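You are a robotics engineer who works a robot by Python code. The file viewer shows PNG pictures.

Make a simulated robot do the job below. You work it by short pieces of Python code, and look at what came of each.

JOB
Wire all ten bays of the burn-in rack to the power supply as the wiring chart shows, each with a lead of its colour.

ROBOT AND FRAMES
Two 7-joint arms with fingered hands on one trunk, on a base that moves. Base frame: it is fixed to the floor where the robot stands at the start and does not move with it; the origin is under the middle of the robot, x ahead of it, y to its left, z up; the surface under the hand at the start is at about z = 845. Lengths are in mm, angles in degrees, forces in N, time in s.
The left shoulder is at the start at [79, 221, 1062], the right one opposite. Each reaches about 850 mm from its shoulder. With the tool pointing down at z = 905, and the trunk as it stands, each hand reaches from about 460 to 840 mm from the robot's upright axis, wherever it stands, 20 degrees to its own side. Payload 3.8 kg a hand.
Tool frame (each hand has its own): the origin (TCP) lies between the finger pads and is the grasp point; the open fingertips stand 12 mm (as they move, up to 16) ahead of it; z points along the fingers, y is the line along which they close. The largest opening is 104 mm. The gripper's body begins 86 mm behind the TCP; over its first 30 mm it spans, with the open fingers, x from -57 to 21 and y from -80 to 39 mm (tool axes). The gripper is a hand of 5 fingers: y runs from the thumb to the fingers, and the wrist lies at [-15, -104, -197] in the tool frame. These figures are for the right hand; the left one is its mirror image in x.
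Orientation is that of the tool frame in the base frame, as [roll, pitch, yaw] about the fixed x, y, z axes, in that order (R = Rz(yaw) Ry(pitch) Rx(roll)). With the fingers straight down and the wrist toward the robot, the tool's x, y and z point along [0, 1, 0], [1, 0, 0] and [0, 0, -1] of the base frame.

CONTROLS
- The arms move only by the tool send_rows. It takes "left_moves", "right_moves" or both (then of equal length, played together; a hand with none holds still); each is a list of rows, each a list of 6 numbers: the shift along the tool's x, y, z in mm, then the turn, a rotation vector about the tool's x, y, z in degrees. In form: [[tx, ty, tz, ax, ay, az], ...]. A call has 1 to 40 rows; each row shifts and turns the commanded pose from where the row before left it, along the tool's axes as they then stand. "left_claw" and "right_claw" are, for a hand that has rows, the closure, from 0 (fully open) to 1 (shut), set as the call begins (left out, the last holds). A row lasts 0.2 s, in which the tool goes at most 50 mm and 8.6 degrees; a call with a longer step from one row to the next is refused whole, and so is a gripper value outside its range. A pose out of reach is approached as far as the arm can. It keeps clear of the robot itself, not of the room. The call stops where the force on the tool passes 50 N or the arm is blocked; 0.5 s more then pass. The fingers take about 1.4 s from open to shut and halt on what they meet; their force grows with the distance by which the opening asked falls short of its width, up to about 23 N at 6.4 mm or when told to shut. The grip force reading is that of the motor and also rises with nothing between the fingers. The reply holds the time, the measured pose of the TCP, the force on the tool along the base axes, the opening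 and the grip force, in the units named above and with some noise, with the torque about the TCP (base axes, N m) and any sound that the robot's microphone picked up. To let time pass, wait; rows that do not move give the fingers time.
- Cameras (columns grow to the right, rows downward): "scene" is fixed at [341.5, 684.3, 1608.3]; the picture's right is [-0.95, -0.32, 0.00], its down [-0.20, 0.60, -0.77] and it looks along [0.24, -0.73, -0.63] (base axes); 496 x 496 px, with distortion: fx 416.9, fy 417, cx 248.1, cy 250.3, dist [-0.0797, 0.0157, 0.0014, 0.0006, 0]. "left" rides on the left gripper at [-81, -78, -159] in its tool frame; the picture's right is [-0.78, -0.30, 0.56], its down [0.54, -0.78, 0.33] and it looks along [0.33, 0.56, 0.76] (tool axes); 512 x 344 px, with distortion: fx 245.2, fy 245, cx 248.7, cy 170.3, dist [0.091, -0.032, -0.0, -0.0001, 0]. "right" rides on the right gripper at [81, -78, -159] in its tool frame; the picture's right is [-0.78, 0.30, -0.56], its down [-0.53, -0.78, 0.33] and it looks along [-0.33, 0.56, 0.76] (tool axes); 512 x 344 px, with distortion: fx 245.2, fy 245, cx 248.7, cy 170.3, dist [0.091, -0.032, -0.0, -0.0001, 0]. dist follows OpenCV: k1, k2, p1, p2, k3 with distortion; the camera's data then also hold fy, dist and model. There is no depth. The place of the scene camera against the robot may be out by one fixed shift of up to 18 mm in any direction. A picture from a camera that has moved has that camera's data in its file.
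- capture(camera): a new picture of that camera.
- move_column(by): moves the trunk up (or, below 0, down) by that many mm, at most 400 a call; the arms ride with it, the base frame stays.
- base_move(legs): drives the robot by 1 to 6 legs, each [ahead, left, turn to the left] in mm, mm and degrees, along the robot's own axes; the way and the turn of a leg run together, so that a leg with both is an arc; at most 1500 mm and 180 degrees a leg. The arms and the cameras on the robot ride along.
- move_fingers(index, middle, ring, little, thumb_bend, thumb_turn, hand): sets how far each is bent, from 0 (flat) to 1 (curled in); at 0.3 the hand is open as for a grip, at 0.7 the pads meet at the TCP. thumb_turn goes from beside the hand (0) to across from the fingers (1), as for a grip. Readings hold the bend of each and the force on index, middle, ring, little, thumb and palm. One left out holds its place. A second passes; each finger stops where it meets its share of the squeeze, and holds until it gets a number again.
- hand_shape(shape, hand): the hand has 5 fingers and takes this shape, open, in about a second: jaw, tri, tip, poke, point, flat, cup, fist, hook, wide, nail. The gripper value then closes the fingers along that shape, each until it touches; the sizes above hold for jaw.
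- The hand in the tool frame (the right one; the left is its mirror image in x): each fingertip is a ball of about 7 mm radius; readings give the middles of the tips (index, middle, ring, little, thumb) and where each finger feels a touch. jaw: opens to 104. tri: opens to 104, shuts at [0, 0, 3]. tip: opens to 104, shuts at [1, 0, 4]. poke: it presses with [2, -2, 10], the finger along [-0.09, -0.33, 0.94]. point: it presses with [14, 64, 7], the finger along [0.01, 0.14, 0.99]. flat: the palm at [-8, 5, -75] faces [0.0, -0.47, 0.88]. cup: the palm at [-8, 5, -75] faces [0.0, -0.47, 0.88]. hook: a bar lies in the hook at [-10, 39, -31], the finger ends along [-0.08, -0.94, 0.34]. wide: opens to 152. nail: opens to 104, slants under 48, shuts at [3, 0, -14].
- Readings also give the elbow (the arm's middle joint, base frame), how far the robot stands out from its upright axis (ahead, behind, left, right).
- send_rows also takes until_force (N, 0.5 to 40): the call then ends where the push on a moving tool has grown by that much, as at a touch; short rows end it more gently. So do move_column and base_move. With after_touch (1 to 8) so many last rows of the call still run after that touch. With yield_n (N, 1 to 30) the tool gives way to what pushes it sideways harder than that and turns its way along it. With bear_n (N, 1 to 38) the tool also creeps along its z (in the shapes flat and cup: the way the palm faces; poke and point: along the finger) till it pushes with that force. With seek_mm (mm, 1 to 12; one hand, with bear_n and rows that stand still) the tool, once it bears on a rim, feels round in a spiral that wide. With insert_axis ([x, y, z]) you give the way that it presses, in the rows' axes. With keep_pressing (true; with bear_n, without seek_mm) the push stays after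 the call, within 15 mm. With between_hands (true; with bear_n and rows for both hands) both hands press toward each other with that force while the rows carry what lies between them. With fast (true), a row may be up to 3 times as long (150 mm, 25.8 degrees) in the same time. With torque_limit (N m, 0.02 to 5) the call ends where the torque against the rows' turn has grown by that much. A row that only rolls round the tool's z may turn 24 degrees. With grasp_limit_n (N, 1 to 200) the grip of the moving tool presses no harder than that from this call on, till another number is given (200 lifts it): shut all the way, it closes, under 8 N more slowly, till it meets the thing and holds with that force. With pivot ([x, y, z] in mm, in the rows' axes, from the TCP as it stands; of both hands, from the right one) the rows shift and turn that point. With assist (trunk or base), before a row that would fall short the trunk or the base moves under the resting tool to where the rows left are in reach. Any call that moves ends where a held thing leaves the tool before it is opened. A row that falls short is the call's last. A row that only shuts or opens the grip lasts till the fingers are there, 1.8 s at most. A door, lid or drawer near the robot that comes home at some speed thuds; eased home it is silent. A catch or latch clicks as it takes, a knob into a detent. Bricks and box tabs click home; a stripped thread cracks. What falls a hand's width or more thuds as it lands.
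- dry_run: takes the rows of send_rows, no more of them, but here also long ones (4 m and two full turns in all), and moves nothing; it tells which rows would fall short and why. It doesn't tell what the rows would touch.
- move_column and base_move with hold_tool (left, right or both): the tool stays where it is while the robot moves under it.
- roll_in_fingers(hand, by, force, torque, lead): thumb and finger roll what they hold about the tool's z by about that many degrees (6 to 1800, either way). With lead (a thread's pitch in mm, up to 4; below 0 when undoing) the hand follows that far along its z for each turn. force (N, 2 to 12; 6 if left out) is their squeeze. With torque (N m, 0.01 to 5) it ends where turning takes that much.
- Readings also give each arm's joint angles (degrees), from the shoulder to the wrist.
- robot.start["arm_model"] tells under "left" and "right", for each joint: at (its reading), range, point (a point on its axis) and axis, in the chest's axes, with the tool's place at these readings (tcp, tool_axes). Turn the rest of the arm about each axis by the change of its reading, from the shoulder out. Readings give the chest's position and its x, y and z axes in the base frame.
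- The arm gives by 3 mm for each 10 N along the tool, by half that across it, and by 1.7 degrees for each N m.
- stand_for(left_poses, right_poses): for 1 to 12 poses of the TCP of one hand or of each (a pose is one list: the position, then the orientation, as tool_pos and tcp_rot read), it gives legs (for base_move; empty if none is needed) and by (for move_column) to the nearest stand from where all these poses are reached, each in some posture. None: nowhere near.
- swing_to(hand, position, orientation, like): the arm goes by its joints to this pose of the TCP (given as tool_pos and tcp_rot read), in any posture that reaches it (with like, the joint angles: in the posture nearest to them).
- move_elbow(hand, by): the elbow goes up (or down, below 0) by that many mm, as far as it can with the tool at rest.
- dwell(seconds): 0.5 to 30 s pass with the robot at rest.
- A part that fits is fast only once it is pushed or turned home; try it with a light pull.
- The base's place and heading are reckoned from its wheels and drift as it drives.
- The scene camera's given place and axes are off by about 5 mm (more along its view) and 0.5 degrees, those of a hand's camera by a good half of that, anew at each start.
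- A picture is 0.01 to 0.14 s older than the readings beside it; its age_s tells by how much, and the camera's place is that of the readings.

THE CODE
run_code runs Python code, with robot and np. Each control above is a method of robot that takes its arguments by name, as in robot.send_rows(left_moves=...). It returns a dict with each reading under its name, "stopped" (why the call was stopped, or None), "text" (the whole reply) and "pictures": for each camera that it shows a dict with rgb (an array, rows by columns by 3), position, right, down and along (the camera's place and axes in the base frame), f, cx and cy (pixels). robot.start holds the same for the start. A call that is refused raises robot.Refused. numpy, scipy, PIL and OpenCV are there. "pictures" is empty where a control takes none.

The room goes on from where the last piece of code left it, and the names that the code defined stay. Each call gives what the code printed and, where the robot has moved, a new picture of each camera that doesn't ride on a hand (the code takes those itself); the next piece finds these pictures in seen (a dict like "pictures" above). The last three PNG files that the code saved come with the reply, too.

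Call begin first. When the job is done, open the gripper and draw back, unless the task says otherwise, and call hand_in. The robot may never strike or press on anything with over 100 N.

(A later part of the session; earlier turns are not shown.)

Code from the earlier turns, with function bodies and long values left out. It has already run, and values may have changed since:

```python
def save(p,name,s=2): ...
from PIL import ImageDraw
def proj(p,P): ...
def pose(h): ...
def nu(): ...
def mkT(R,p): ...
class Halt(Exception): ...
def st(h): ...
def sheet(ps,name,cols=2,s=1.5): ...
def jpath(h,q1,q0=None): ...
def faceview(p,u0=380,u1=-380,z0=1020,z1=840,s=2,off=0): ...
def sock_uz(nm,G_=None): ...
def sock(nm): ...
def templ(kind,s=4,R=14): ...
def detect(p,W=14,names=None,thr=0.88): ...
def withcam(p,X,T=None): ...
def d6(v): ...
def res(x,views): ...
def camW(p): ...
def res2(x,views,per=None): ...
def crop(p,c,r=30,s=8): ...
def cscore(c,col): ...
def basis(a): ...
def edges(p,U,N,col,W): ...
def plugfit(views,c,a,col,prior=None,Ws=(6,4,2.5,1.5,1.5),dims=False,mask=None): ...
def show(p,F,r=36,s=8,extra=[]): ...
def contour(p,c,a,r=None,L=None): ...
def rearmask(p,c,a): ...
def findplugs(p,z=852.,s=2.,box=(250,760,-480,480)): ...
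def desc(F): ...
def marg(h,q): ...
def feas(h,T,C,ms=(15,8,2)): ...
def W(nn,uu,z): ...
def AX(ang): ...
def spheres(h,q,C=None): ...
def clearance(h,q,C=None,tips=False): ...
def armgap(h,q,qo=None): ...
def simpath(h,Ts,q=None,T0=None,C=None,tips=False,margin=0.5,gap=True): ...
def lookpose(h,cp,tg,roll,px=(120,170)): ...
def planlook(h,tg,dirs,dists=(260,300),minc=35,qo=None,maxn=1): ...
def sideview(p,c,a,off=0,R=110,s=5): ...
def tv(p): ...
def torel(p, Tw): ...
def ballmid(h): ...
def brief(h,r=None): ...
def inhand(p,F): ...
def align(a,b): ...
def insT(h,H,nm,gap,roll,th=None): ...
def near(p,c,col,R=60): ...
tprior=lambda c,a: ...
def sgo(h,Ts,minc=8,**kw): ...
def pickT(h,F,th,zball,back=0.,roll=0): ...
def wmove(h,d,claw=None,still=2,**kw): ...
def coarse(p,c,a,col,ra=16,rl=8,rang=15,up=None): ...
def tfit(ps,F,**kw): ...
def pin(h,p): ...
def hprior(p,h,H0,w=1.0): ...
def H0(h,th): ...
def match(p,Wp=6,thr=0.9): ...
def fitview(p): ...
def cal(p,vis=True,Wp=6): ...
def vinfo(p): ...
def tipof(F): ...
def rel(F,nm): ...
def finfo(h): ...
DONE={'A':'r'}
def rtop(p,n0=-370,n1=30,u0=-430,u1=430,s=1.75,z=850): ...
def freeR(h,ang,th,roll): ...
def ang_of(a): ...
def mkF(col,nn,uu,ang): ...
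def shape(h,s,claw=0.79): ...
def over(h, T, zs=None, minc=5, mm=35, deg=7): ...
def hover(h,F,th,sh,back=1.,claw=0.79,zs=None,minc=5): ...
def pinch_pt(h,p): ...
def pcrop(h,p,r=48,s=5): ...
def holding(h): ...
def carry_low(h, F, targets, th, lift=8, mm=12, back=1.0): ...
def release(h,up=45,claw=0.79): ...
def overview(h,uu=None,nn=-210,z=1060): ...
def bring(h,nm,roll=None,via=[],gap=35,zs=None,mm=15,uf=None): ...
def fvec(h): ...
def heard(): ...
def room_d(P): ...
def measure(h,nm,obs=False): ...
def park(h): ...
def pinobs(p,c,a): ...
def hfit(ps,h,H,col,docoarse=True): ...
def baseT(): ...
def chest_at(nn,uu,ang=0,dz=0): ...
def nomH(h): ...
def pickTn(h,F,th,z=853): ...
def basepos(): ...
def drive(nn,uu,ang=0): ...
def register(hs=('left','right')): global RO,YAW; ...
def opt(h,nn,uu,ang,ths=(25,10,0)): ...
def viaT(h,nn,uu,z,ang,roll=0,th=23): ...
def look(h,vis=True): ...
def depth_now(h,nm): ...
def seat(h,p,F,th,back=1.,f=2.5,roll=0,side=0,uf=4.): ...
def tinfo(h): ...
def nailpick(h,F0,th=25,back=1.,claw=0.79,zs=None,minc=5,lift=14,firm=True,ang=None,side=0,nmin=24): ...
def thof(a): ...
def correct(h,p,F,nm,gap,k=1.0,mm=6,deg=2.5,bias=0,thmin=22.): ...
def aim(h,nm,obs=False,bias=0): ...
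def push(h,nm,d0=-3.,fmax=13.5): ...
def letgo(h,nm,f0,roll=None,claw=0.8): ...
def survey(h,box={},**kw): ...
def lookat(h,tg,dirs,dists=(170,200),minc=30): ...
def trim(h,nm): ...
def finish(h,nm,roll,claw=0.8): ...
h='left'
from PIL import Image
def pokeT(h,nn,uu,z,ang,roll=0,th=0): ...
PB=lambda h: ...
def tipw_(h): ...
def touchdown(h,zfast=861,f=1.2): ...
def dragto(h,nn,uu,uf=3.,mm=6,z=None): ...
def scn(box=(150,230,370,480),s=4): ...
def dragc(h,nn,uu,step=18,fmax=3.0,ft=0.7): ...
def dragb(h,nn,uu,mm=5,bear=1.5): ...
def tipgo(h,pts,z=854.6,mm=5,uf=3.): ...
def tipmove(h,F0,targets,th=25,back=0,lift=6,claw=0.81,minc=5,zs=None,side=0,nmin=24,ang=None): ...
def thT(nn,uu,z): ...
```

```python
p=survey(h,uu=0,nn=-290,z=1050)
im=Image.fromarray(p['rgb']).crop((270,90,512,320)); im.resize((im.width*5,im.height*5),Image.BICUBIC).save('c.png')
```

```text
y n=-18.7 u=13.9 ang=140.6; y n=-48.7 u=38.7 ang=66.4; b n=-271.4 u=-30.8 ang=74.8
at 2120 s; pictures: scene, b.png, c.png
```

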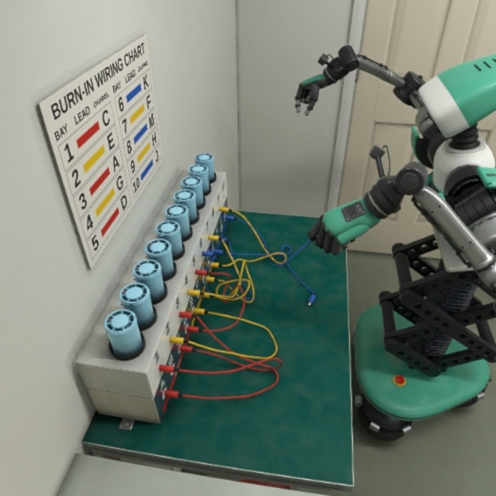

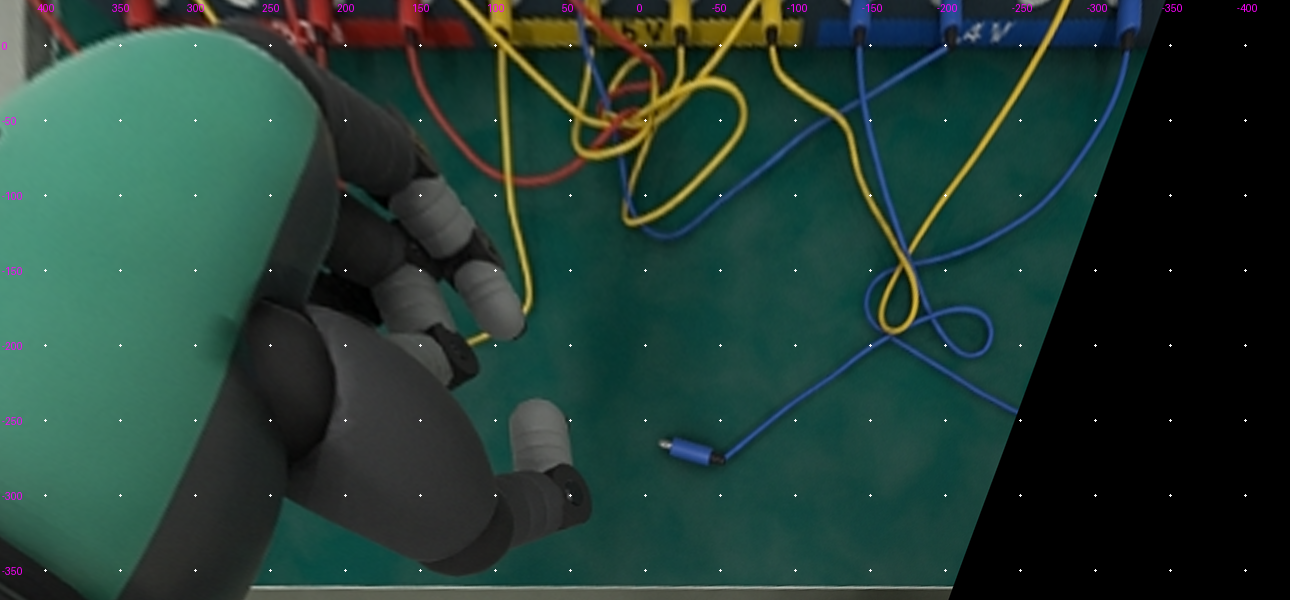

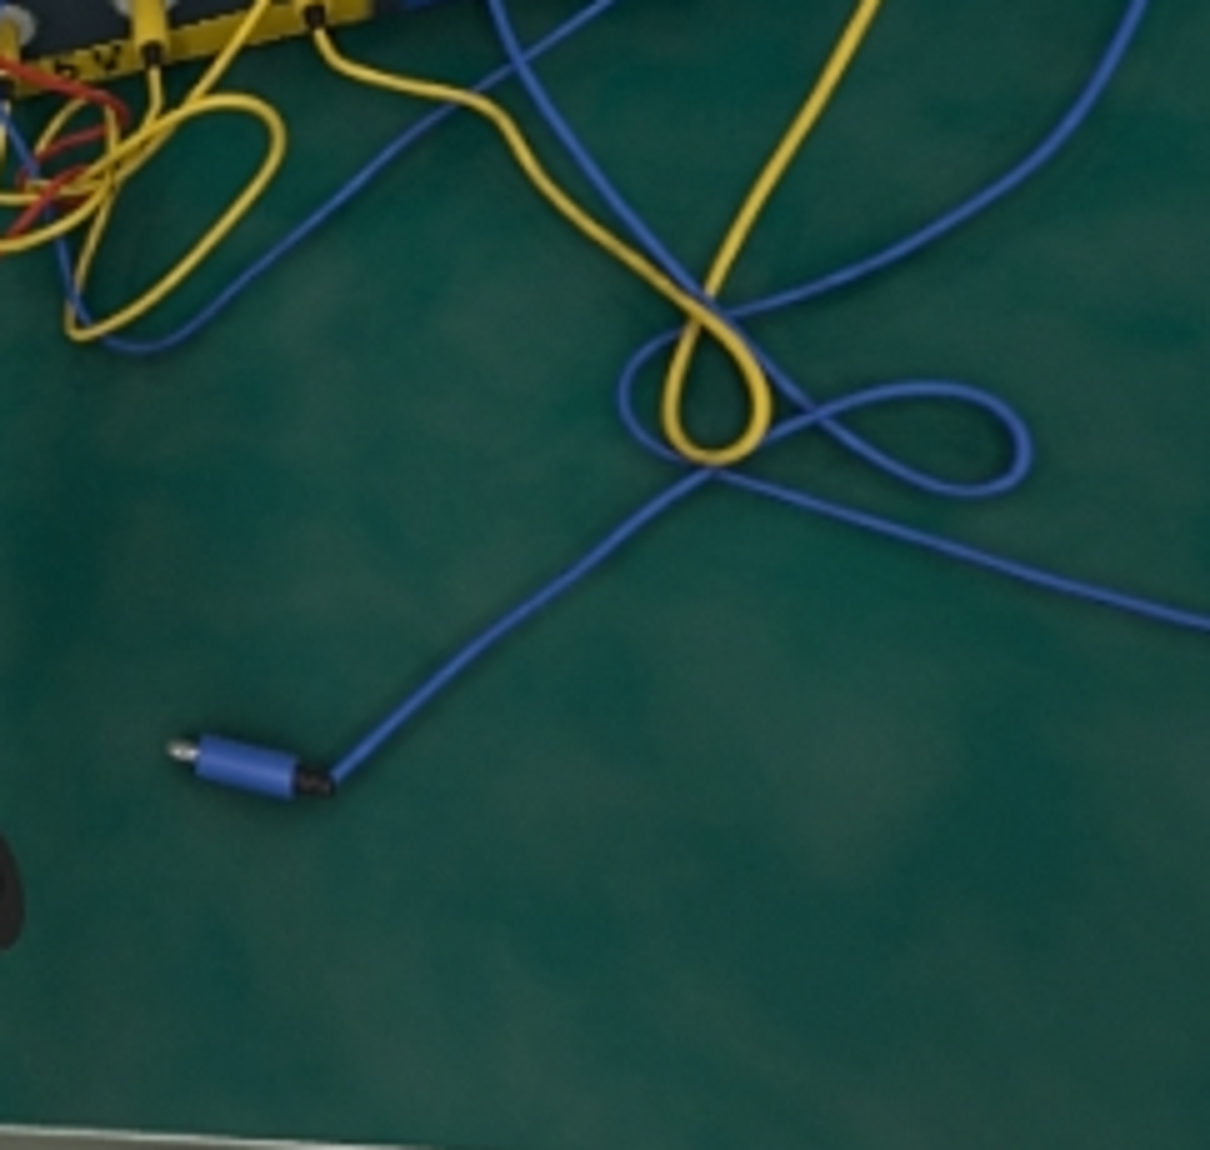

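```python
print(opt(h,-271,-31,75))
H=nailpick(h,mkF('b',-271.4,-30.8,74.8),th=24,back=1.5,zs=960)
```

```text
[8, 8, 8]
hover b n=-266.8 u=-33.2 z=852.0 ang=74.1 el=0.1 [39] sc 60 0 None
  tipz [851.5 852.5] Fz 1.99 ff [0.7, 0.0, 0.1, 0.1, 1.2] w 23.3
  tipz [851.  853.5] Fz 2.32 ff [4.4, 0.0, 0.0, 0.1, 3.9] w 7.4
  tipz [867.3 868. ] Fz -0.15 ff [8.4, 0.0, 0.1, 0.0, 8.2] w 4.9
in hand [ -3.26  -2.5  -11.53] th 24.6 yaw -5.5 [36]
at 2137 s; pictures: scene, a.png
```

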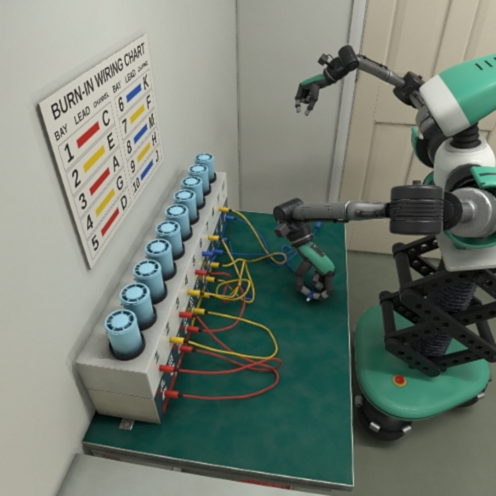

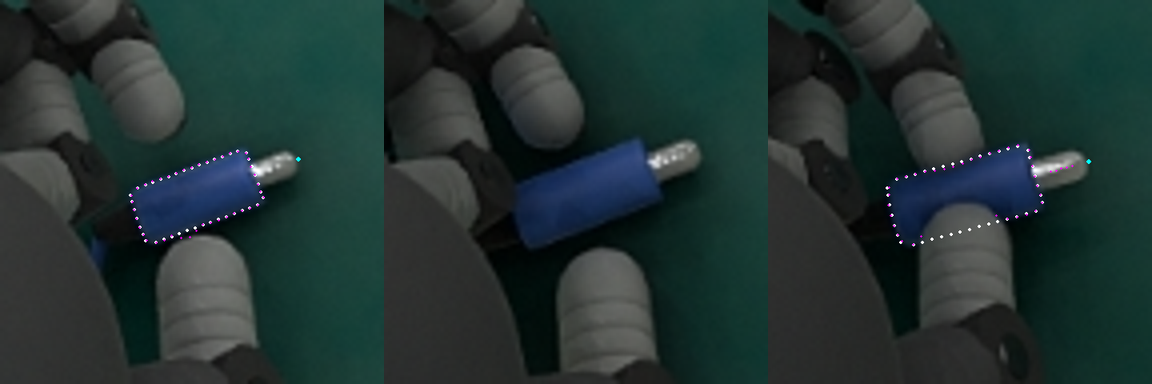

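```python
bring(h,'10',roll=-5,via=[viaT(h,-275,-140,985,45),viaT(h,-200,-265,995,10),viaT(h,-110,-293,972,0)],zs=930,uf=3.0)
aim(h,'10')
save(look(h),'c.png',2)
```

```text
plan clearance 18.23015489957917 [ 123.62   -3.86 -121.46   43.14  -90.37   93.81  -35.36]
meas 10 [-36.7    3.2   -0.78   4.03   1.39] [29] lm 7 [ 1.75  2.15 -1.2   0.04  0.05 -0.04] H [ -2.54  -2.46 -10.82] [-0.92 -0.02  0.39]
meas 10 [-14.87  -0.42  -0.16   0.46  -0.33] [29] lm 6 [ 0.29  1.33 -2.24 -0.09 -0.1  -0.04] H [ -2.8   -2.71 -11.25] [-0.92 -0.02  0.4 ]
pinch off axis [ 0.03 -0.2   0.15]
at 2161 s; pictures: scene, b.png, c.png
```

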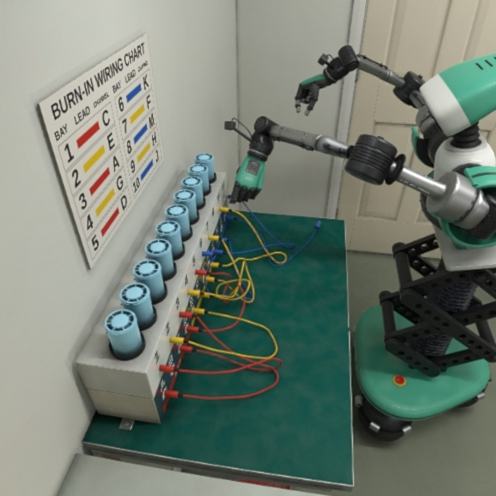

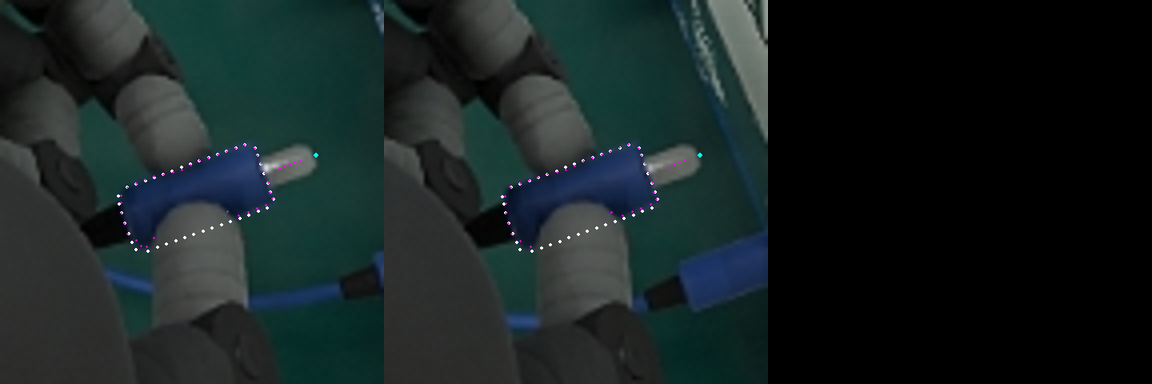

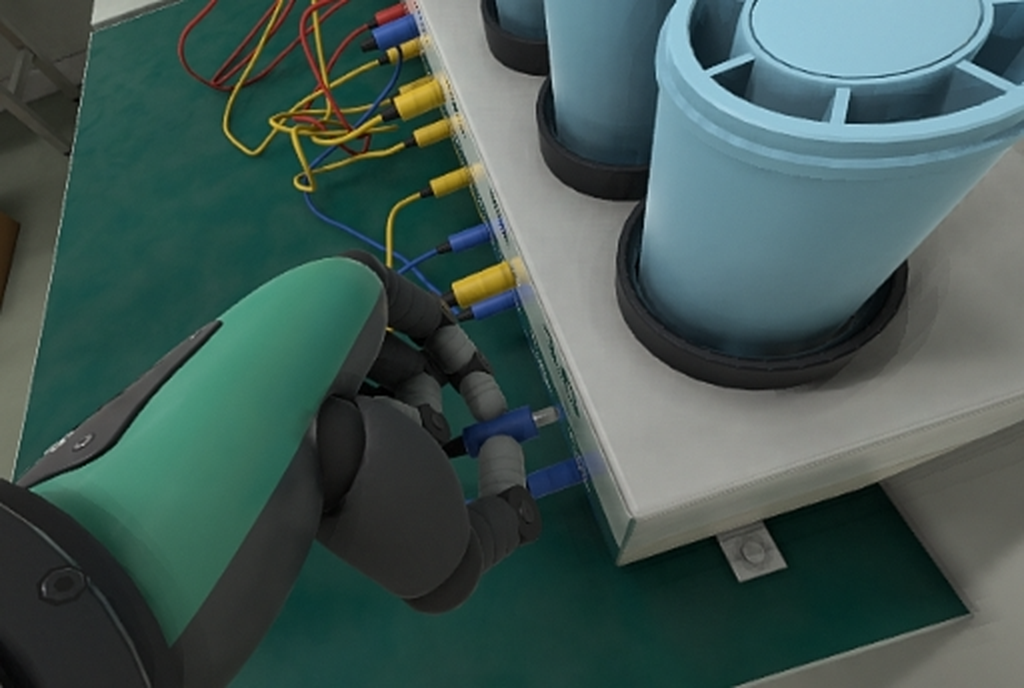

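```python
finish(h,'10',-5,claw=0.8)
p=survey(h,uu=-190,nn=-290,z=1080)
```

```text
last look [-1.93  0.4   2.03  0.39 -0.37] [29] tip moved in hand by 0.1
clearance at the end 13.6
-1.5:0.0 0.0:-0.1 1.5:0.9 3.0:2.1 4.5:2.7 6.0:4.6 [seen [ 4.19  0.4   0.53  0.3  -0.8 ] n28] 7.5:5.9(-0.9,-1.4) 9.0:7.2(-1.4,-1.3) 10.5:10.6(0.1,-2.1) 12.0:8.1snap(-0.4,-2.1) 13.5:7.8 15.0:10.8 16.5:13.8(0.4,-2.0)
snap True
relax/pull -9.9 -4.5 -2.7 -1.6 -0.5 0.7
seated 10 [ 9.82  0.08  1.15 -0.43  2.81] [32] 9
y n=-35.5 u=-88.3 ang=59.9; y n=-144.6 u=-168.4 ang=5.9; b n=-278.3 u=-348.8 ang=-100.7
at 2191 s; pictures: scene, c.png, b.png
```

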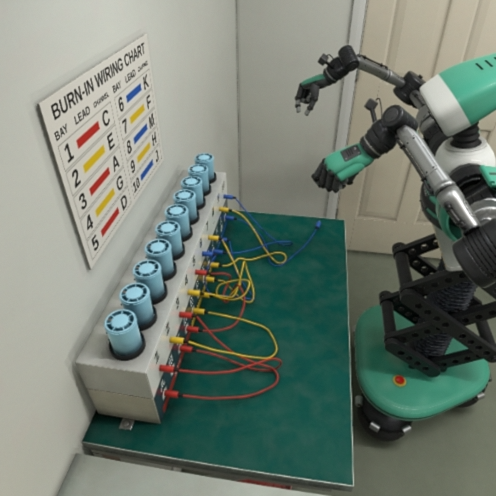

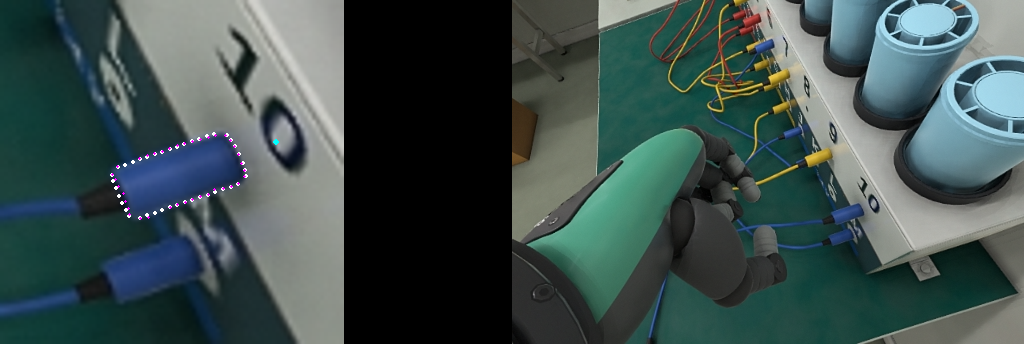

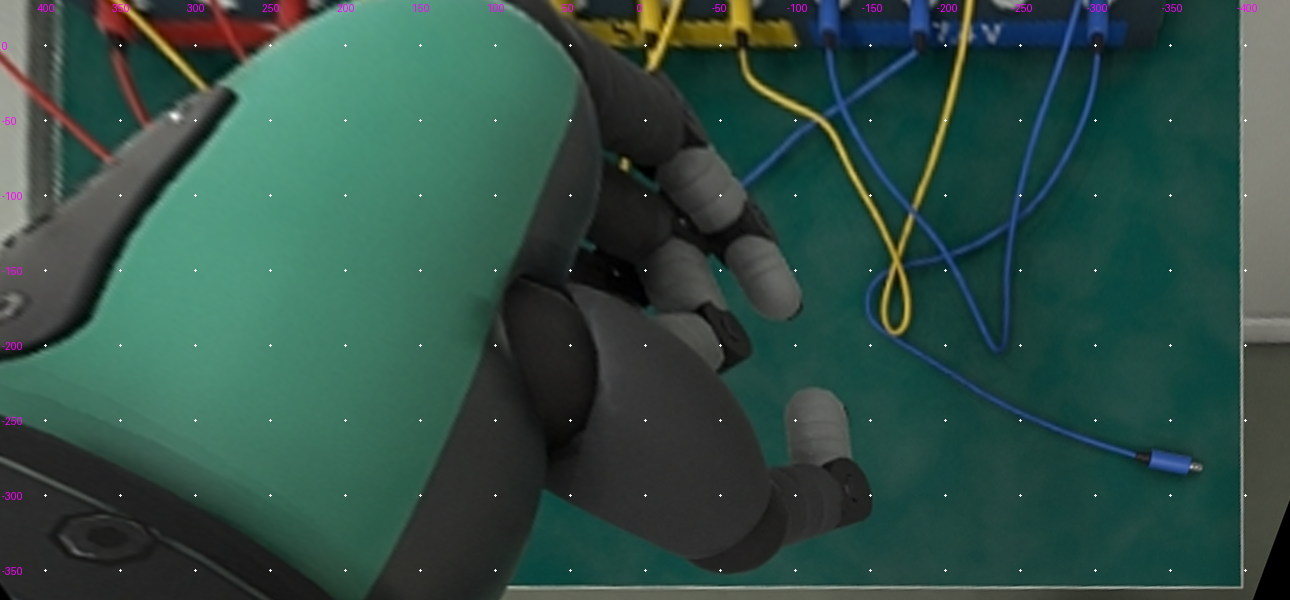

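```python
print(opt(h,-278,-349,-101))
T=mkT(freeR(h,-10,22,0),W(-260,-290,1030)); sgo(h,T)
H=nailpick(h,mkF('b',-278.3,-348.8,-101),th=24,back=1.5,zs=960)
```

```text
[8, 8, 8]
hover b n=-276.9 u=-348.0 z=852.0 ang=-101.2 el=-0.0 [42] sc 60 2 [ 0.02 -0.56  0.05 -0.02  0.02 -0.04]
  tipz [851.3 852. ] Fz 2.65 ff [1.2, 0.0, 0.0, 0.0, 2.0] w 22.9
  tipz [851.9 853.7] Fz 3.19 ff [3.8, 0.0, 0.0, 0.0, 2.5] w 8.9
  tipz [865.1 865.3] Fz -0.14 ff [9.1, 0.1, 0.0, 0.1, 8.9] w 5.3
in hand [ -3.57  -2.57 -11.47] th 22.3 yaw -2.0 [34]
at 2212 s; pictures: scene, a.png
```

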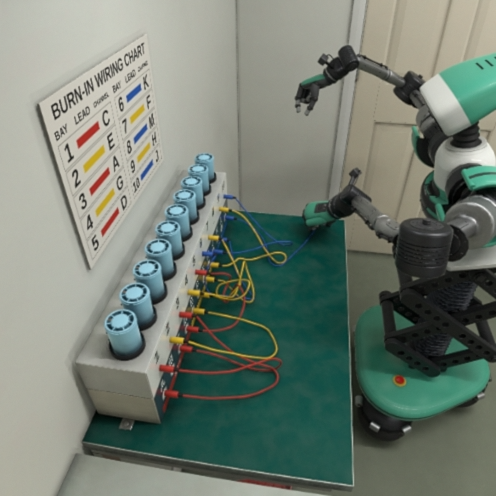

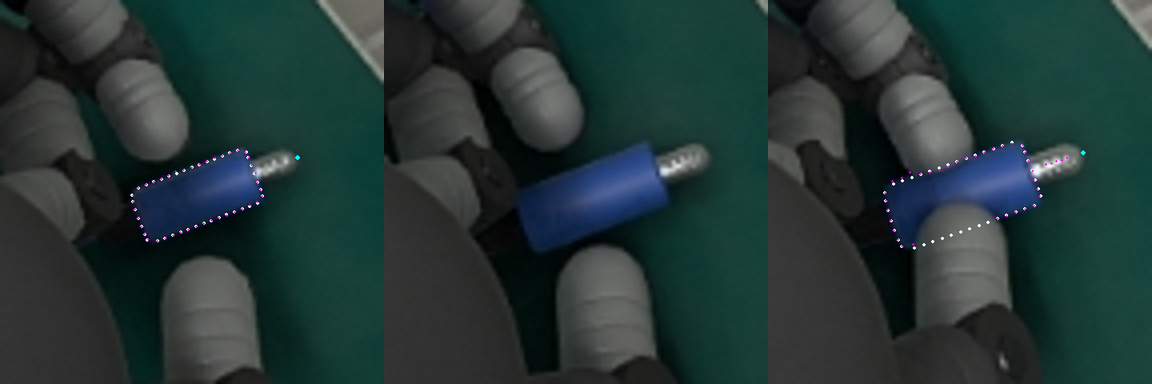

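```python
bring(h,'8',roll=-2,via=[viaT(h,-240,-260,985,-60),viaT(h,-170,-175,1000,-10),viaT(h,-100,-162,975,0)],zs=920,uf=3.0)
aim(h,'8')
save(look(h),'c.png',2)
```

```text
plan clearance 16.581603889611436 [ 124.26   18.9  -115.59   61.84 -103.69   92.57  -41.75]
meas 8 [-33.63   1.57  -0.14   4.02   0.44] [32] lm 7 [ 1.8   1.95 -0.7   0.03  0.   -0.02] H [ -4.18  -2.82 -10.69] [-0.93  0.03  0.37]
meas 8 [-15.17  -0.85  -0.55  -3.25  -1.  ] [28] lm 7 [ 1.87  1.78  0.99 -0.   -0.01 -0.07] H [ -4.56  -3.05 -10.47] [-0.92 -0.03  0.39]
meas 8 [-13.1   -0.46  -0.07  -0.67  -0.1 ] [27] lm 6 [ 2.1   2.77 -0.86  0.13 -0.12 -0.16] H [ -4.56  -3.03 -10.41] [-0.92 -0.04  0.39]
pinch off axis [-0.05  0.29  0.05]
at 2234 s; pictures: scene, b.png, c.png
```

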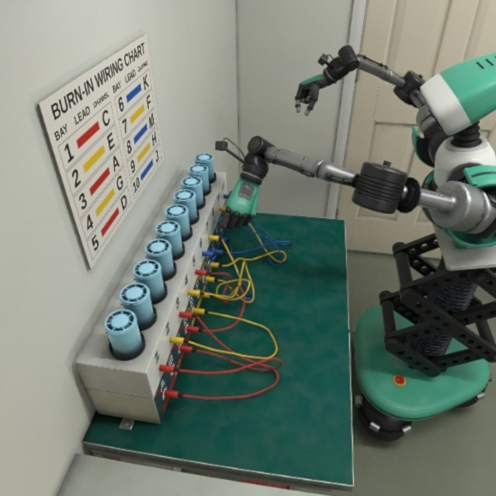

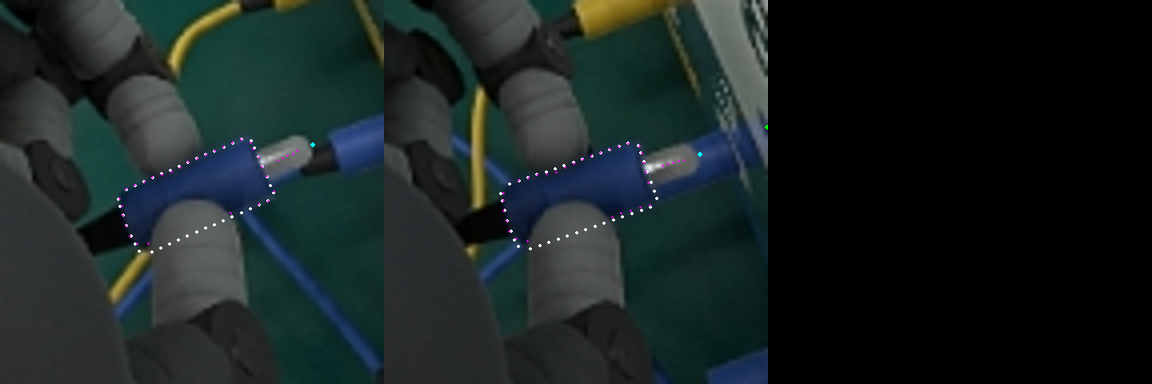

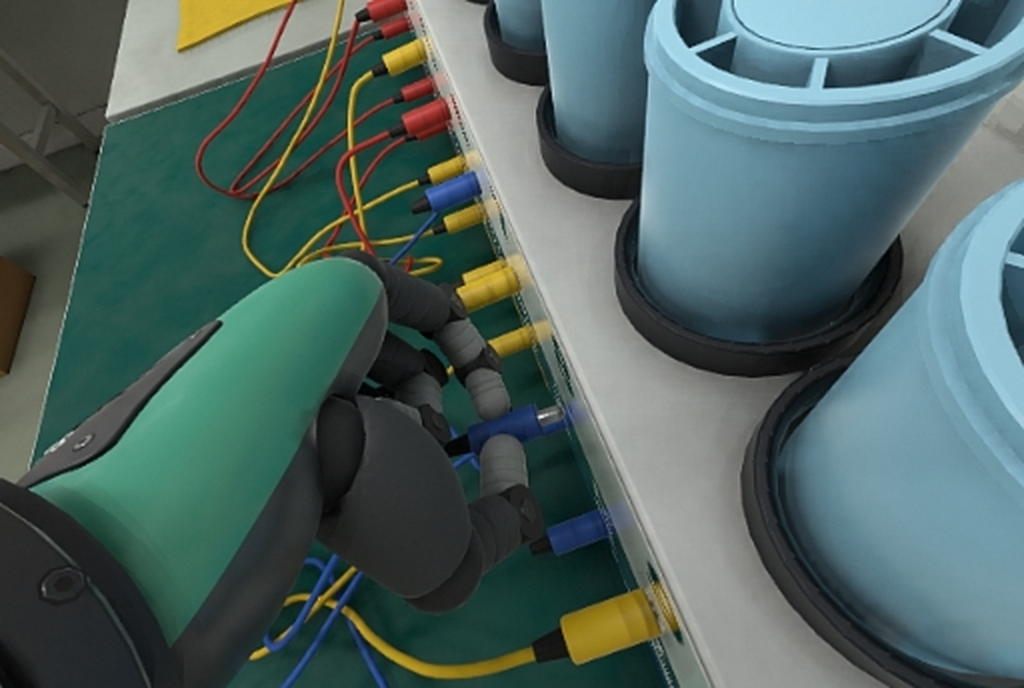

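```python
finish(h,'8',-2,claw=0.815)
p=survey(h,uu=-60,nn=-290,z=1080); save(p,'b.png',2); print(DONE)
```

```text
last look [-3.17  0.7  -0.3  -0.15  0.03] [30] tip moved in hand by 0.4
clearance at the end 15.3
-1.5:0.2 0.0:0.0 1.5:0.7 3.0:1.8 4.5:2.2 6.0:3.1 7.5:5.4 [seen [ 3.03  2.61 -1.92  1.65  1.03] n26] 9.0:5.3(-2.3,-0.5) 10.5:7.8(-1.7,-1.3) 12.0:8.2(-1.8,-0.5) 13.5:10.2 15.0:8.0snap 16.5:8.4 18.0:10.9 19.5:14.3(-0.2,-1.7)
snap True
relax/pull -12.8 -8.4 -3.9 -3.8 -2.2 -2.6 -0.1 0.9
seated 8 [9.73 0.05 0.45 1.21 1.51] [23] 7
y n=-34.0 u=-98.0 ang=56.2; y n=-52.0 u=45.4 ang=62.5; y n=-75.7 u=37.5 ang=93.6; b n=-124.0 u=-199.6 ang=7.1
{'A': 'r', 'C': 'r', '1': 'r', 'D': 'r', '3': 'r', 'E': 'y', '2': 'y', 'G': 'y', 'F': 'y', '4': 'y', '5': 'r', 'H': 'y', 'K': 'b', '6': 'b', 'J': 'b', '7': 'y', '9': 'y', 'M': 'b', '10': 'b', '8': 'b'}
at 2269 s; pictures: scene, c.png, b.png
```

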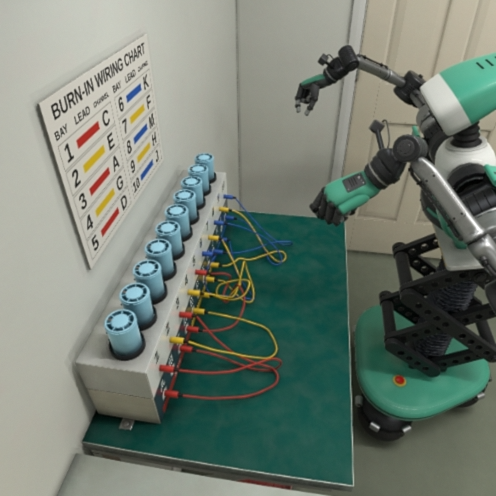

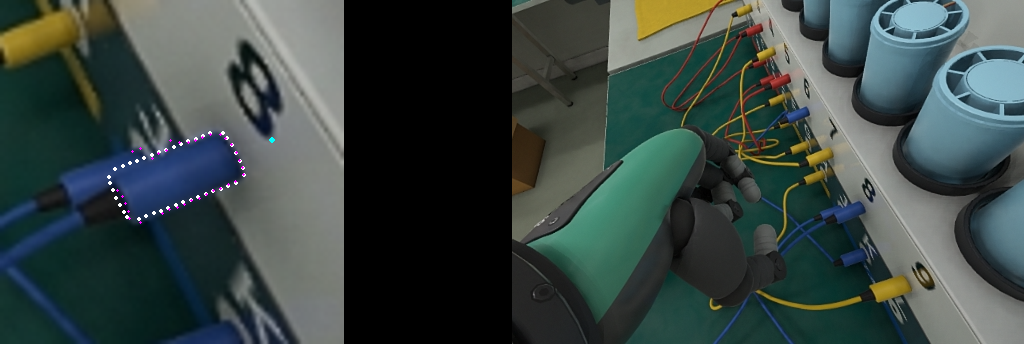

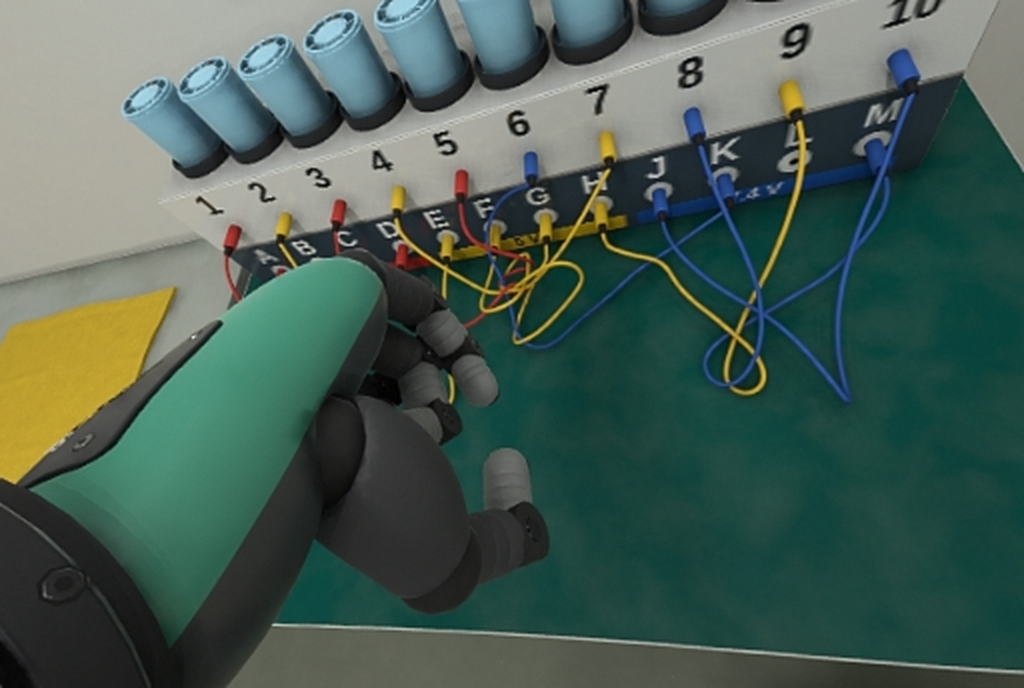

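```python
def checkview(h,uu,names,z=1030,nn=-95):
    T=viaT(h,nn,uu,z,0,roll=0,th=23); sgo(h,T,minc=15); p=look(h); n,u=nu(); ims=[]; out=[]
    for nm in names:
        s0=sock(nm)
        try:
            F=plugfit([p],s0-n*13,n,DONE[nm],Ws=(3,2,1.5),prior=lambda c,a:np.r_[(c-s0)@u*3,(c[2]-s0[2])*3,(a-n)*30])
            out.append('%s:%.1f(n%d)'%(nm,rel(F,nm)[0],F['n'][0]))
        except Exception as e: out.append(nm+':?')
        im=crop(p,proj(p,[s0-n*13])[0],26,6); ImageDraw.Draw(im).text((4,4),nm,fill='magenta'); ims.append(im)
    print(uu,len(p['det']),' '.join(out)); return p,ims
T=mkT(freeR(h,20,22,0),W(-200,-150,1060)); sgo(h,T)
p1,i1=checkview(h,-215,['10','M','9','K','8'])
p2,i2=checkview(h,-90,['8','J','7','H','K'])
p3,i3=checkview(h,10,['6','G','5','F','H'])
sheet(i1+i2+i3,'a.png',5,0.95); sheet([p1,p2,p3],'b.png',2,1.4)
```

```text
-215 9 10:9.6(n31) M:10.3(n17) 9:9.8(n38) K:9.8(n31) 8:9.9(n19)
-90 9 8:9.6(n21) J:9.9(n33) 7:10.0(n25) H:10.4(n18) K:9.8(n26)
10 10 6:9.9(n30) G:10.1(n19) 5:9.8(n37) F:9.7(n19) H:9.8(n30)
at 2277 s; pictures: scene, a.png, b.png
```

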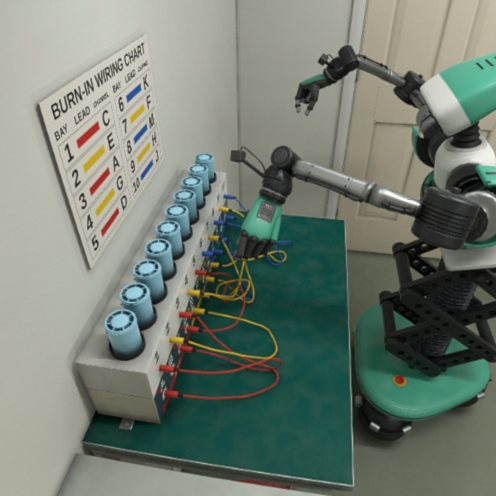

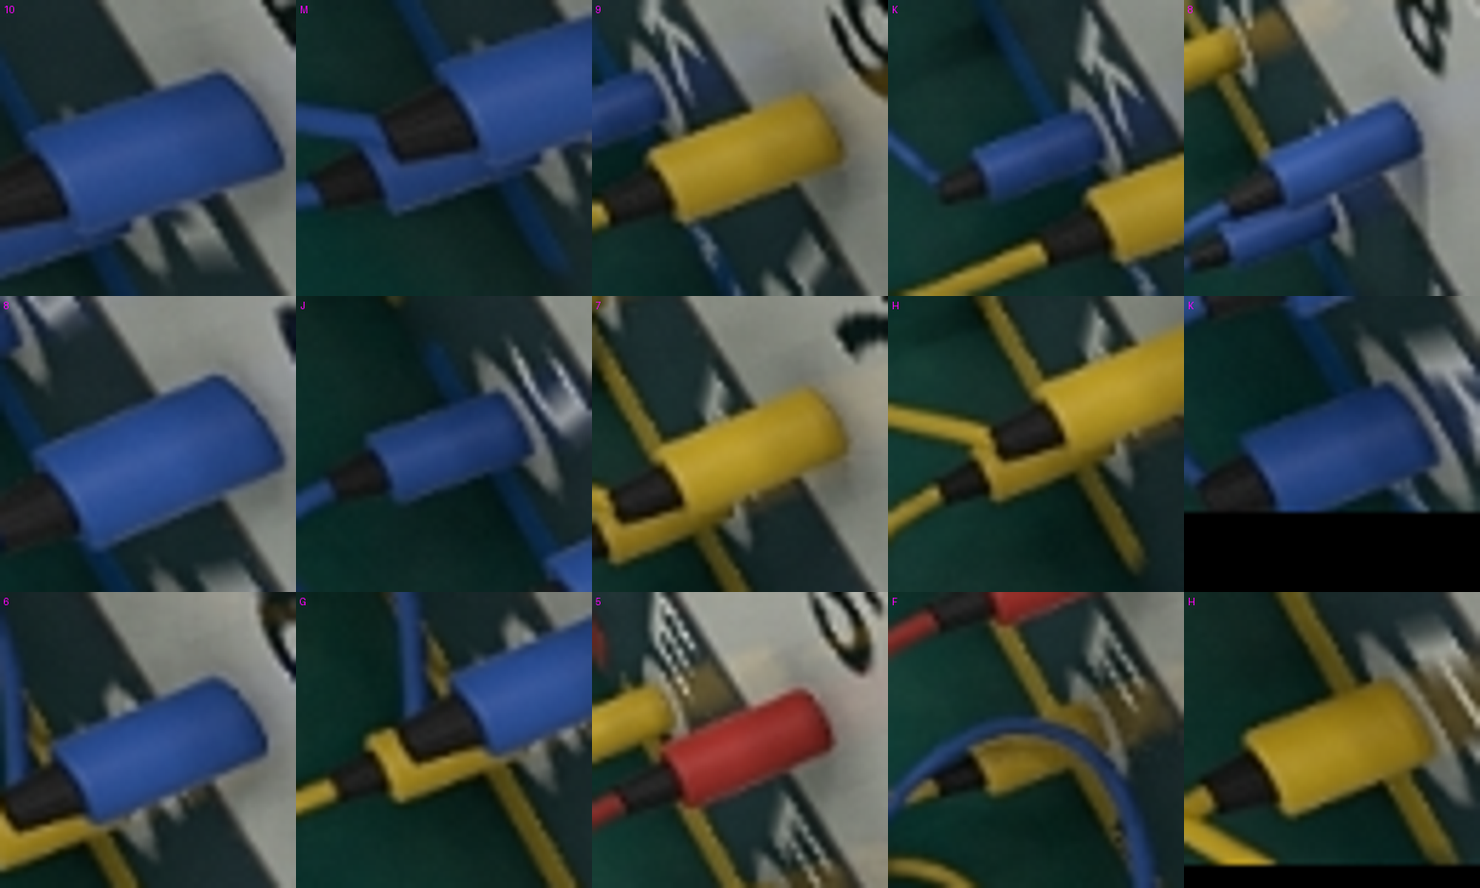

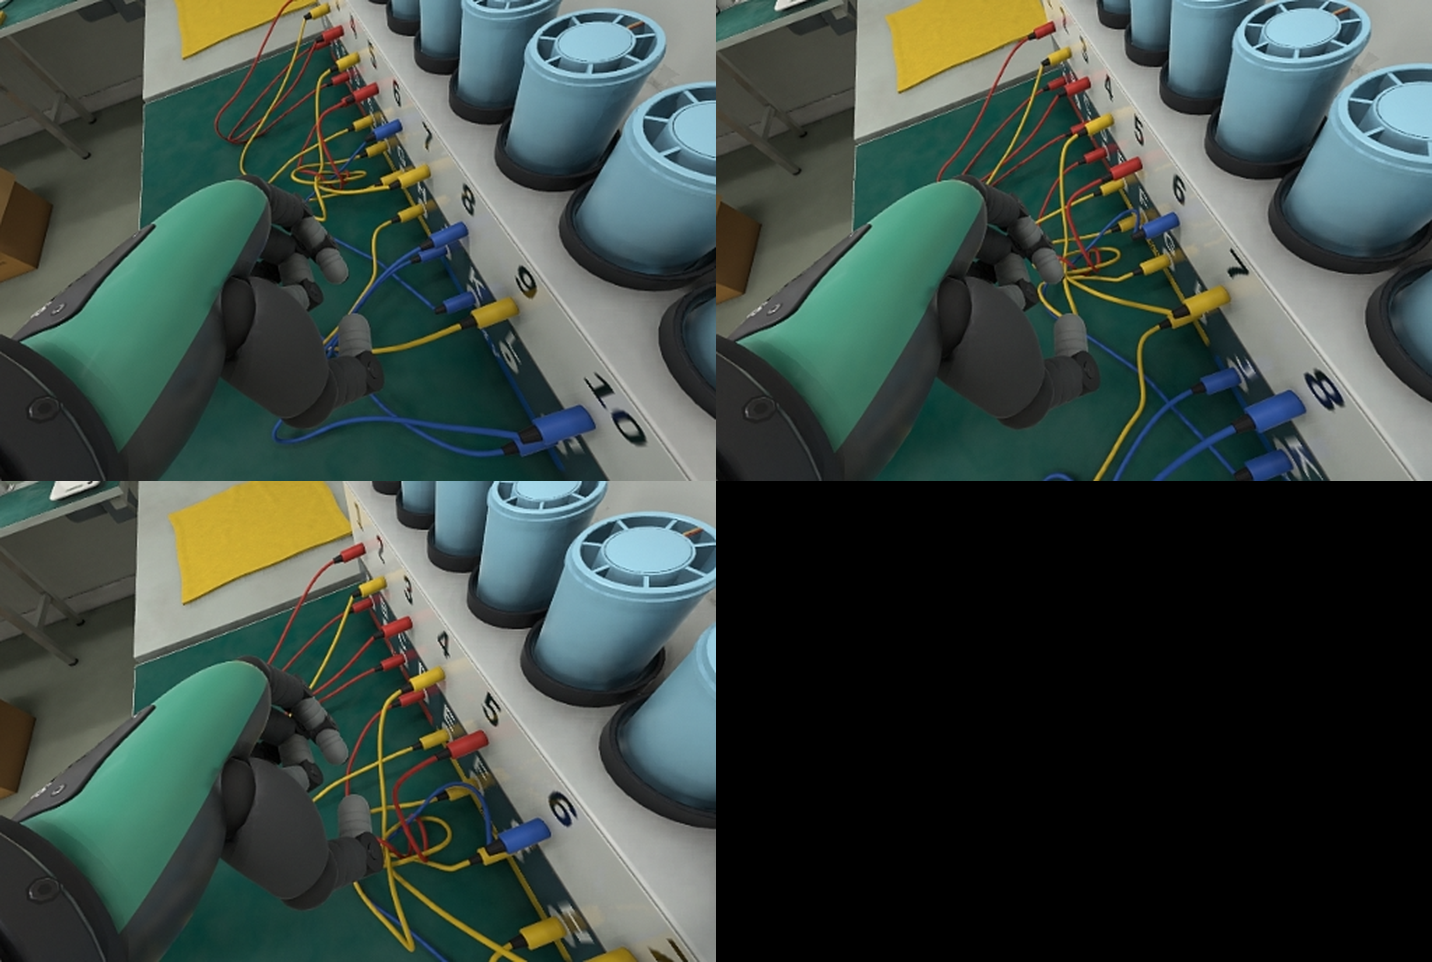

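```python
p=overview(h,uu=-100,nn=-250,z=1080)
drive(-725,-40)
register(('left',)); print(basepos())
p1,i1=checkview(h,125,['4','E','F','5','D'])
p2,i2=checkview(h,215,['3','D','C','2','4'])
p3,i3=checkview(h,330,['1','A','2','C','3'])
sheet(i1+i2+i3,'a.png',5,0.95); sheet([p1,p2,p3],'b.png',2,1.4)
```

```text
drive [[-3.8, 338.3, 0.0]] None [] [-725.   -45.9    0.1]
register [10] [ 2.57 -6.8  -0.11] med res 0.05
register [10] [0.04 0.02 0.02] med res 0.07
register [10] [-0.01 -0.   -0.01] med res 0.07
(np.float64(-726.4268251662038), np.float64(-40.05310450587496), np.float64(0.1578274860470404))
125 8 4:9.9(n37) E:9.9(n34) F:9.6(n10) 5:9.7(n35) D:9.5(n35)
215 6 3:9.9(n30) D:9.7(n34) C:9.7(n35) 2:10.3(n33) 4:10.0(n0)
330 3 1:9.7(n30) A:10.1(n16) 2:10.0(n15) C:10.0(n0) 3:10.0(n0)
at 2290 s; pictures: scene, a.png, b.png
```

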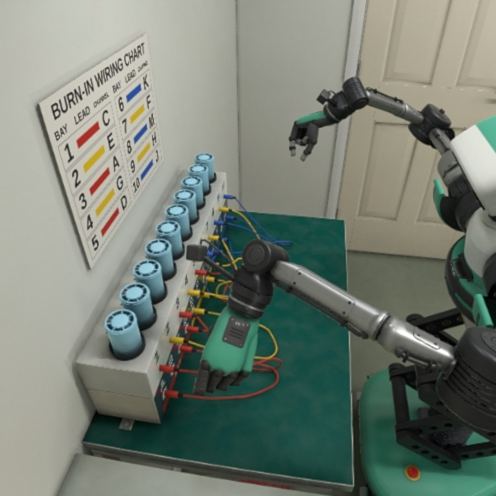

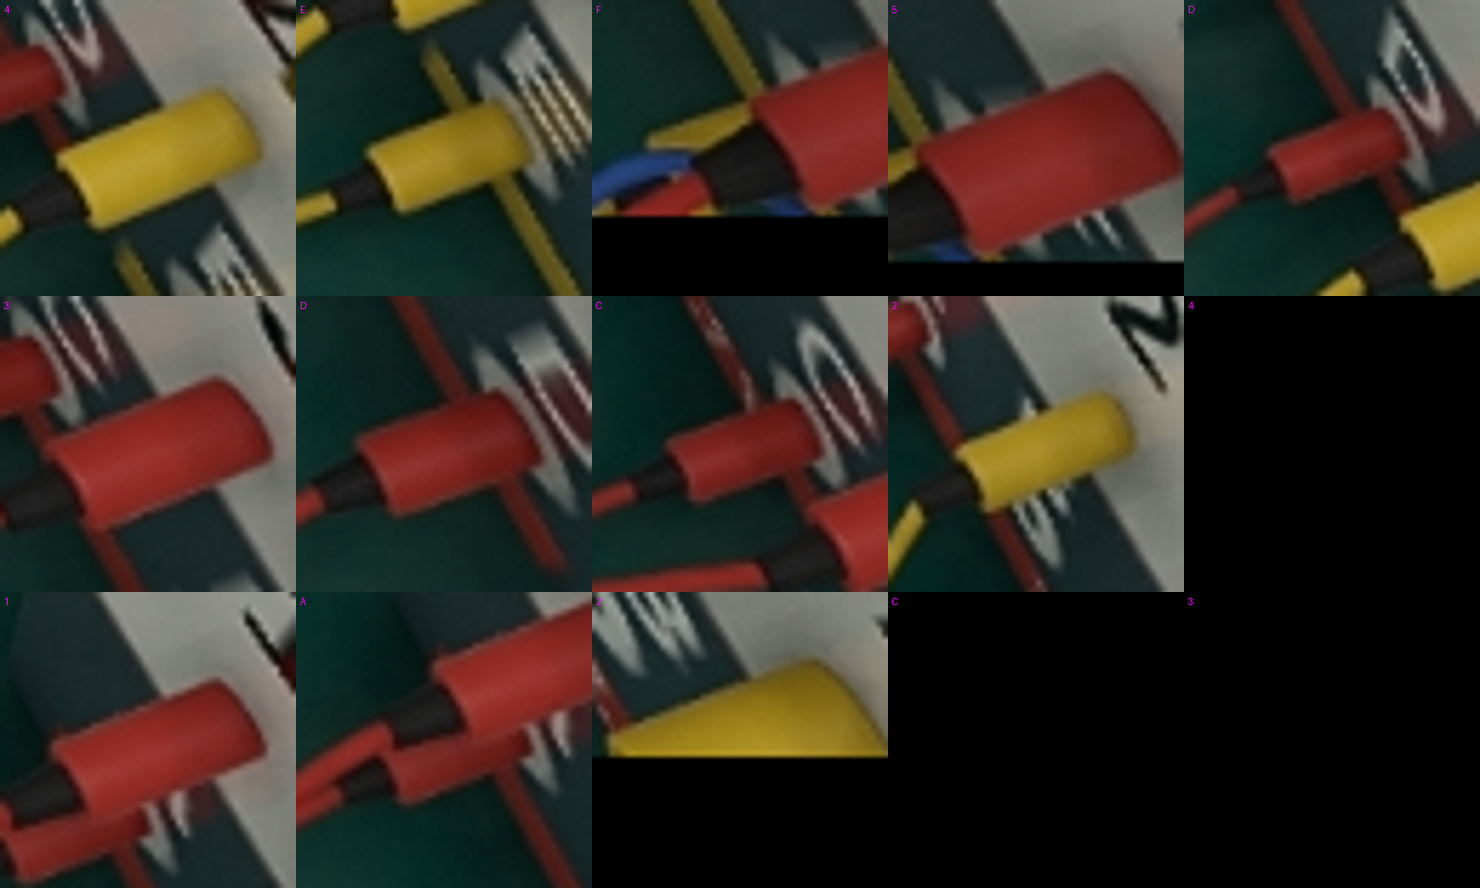

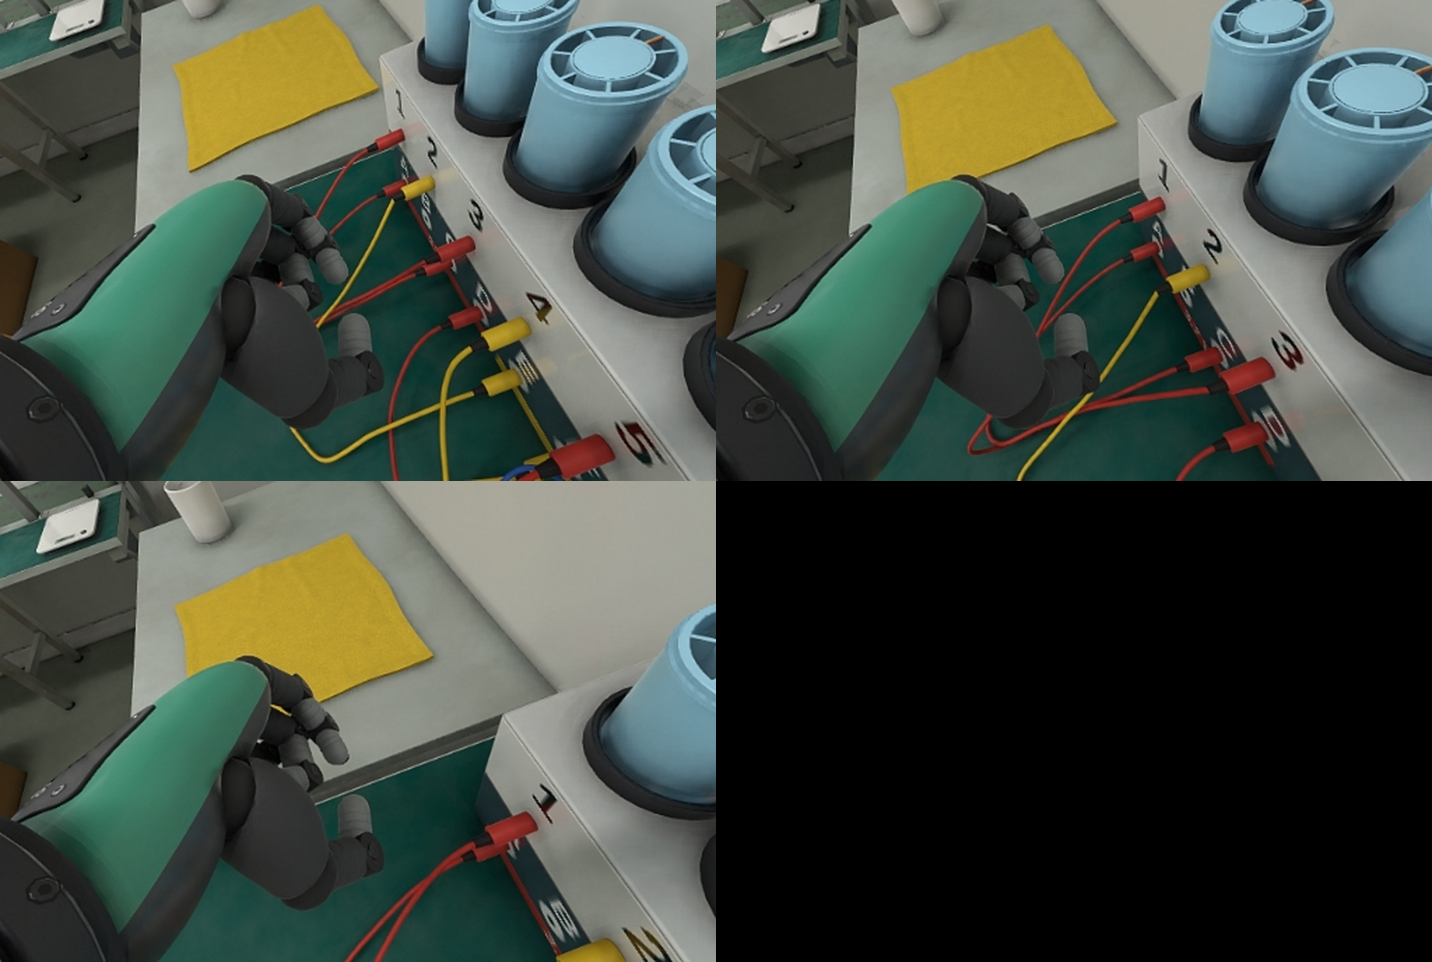

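```python
T=pose(h); T[:3,3]+=-nu()[0]*120+[0,0,30]; sgo(h,T)
ims=[]; PV=[]
for (nn,uu,z,ang,th) in [(-200,110,990,-70,15),(-210,60,1000,-35,20),(-215,170,1000,-85,10)]:
    T=mkT(freeR(h,ang,th,0),W(nn,uu,z))
    try: sgo(h,T,minc=20)
    except Halt as e: print(e); continue
    p=look(h); PV.append(p); c=proj(p,[W(-70,15,900)])[0]; print(c,len(p['det']))
    ims.append(crop(p,c,85,4))
sheet(ims,'a.png',2,1.0)
q=robot.capture(camera='scene')['pictures']['scene']
Image.fromarray(q['rgb']).crop((25,25,185,275)).resize((800,1250),Image.BICUBIC).save('b.png')
```

```text
[357.06 130.  ] 12
[373.31 171.2 ] 10
[370.56  87.82] 9
at 2299 s; pictures: scene, a.png, b.png
```

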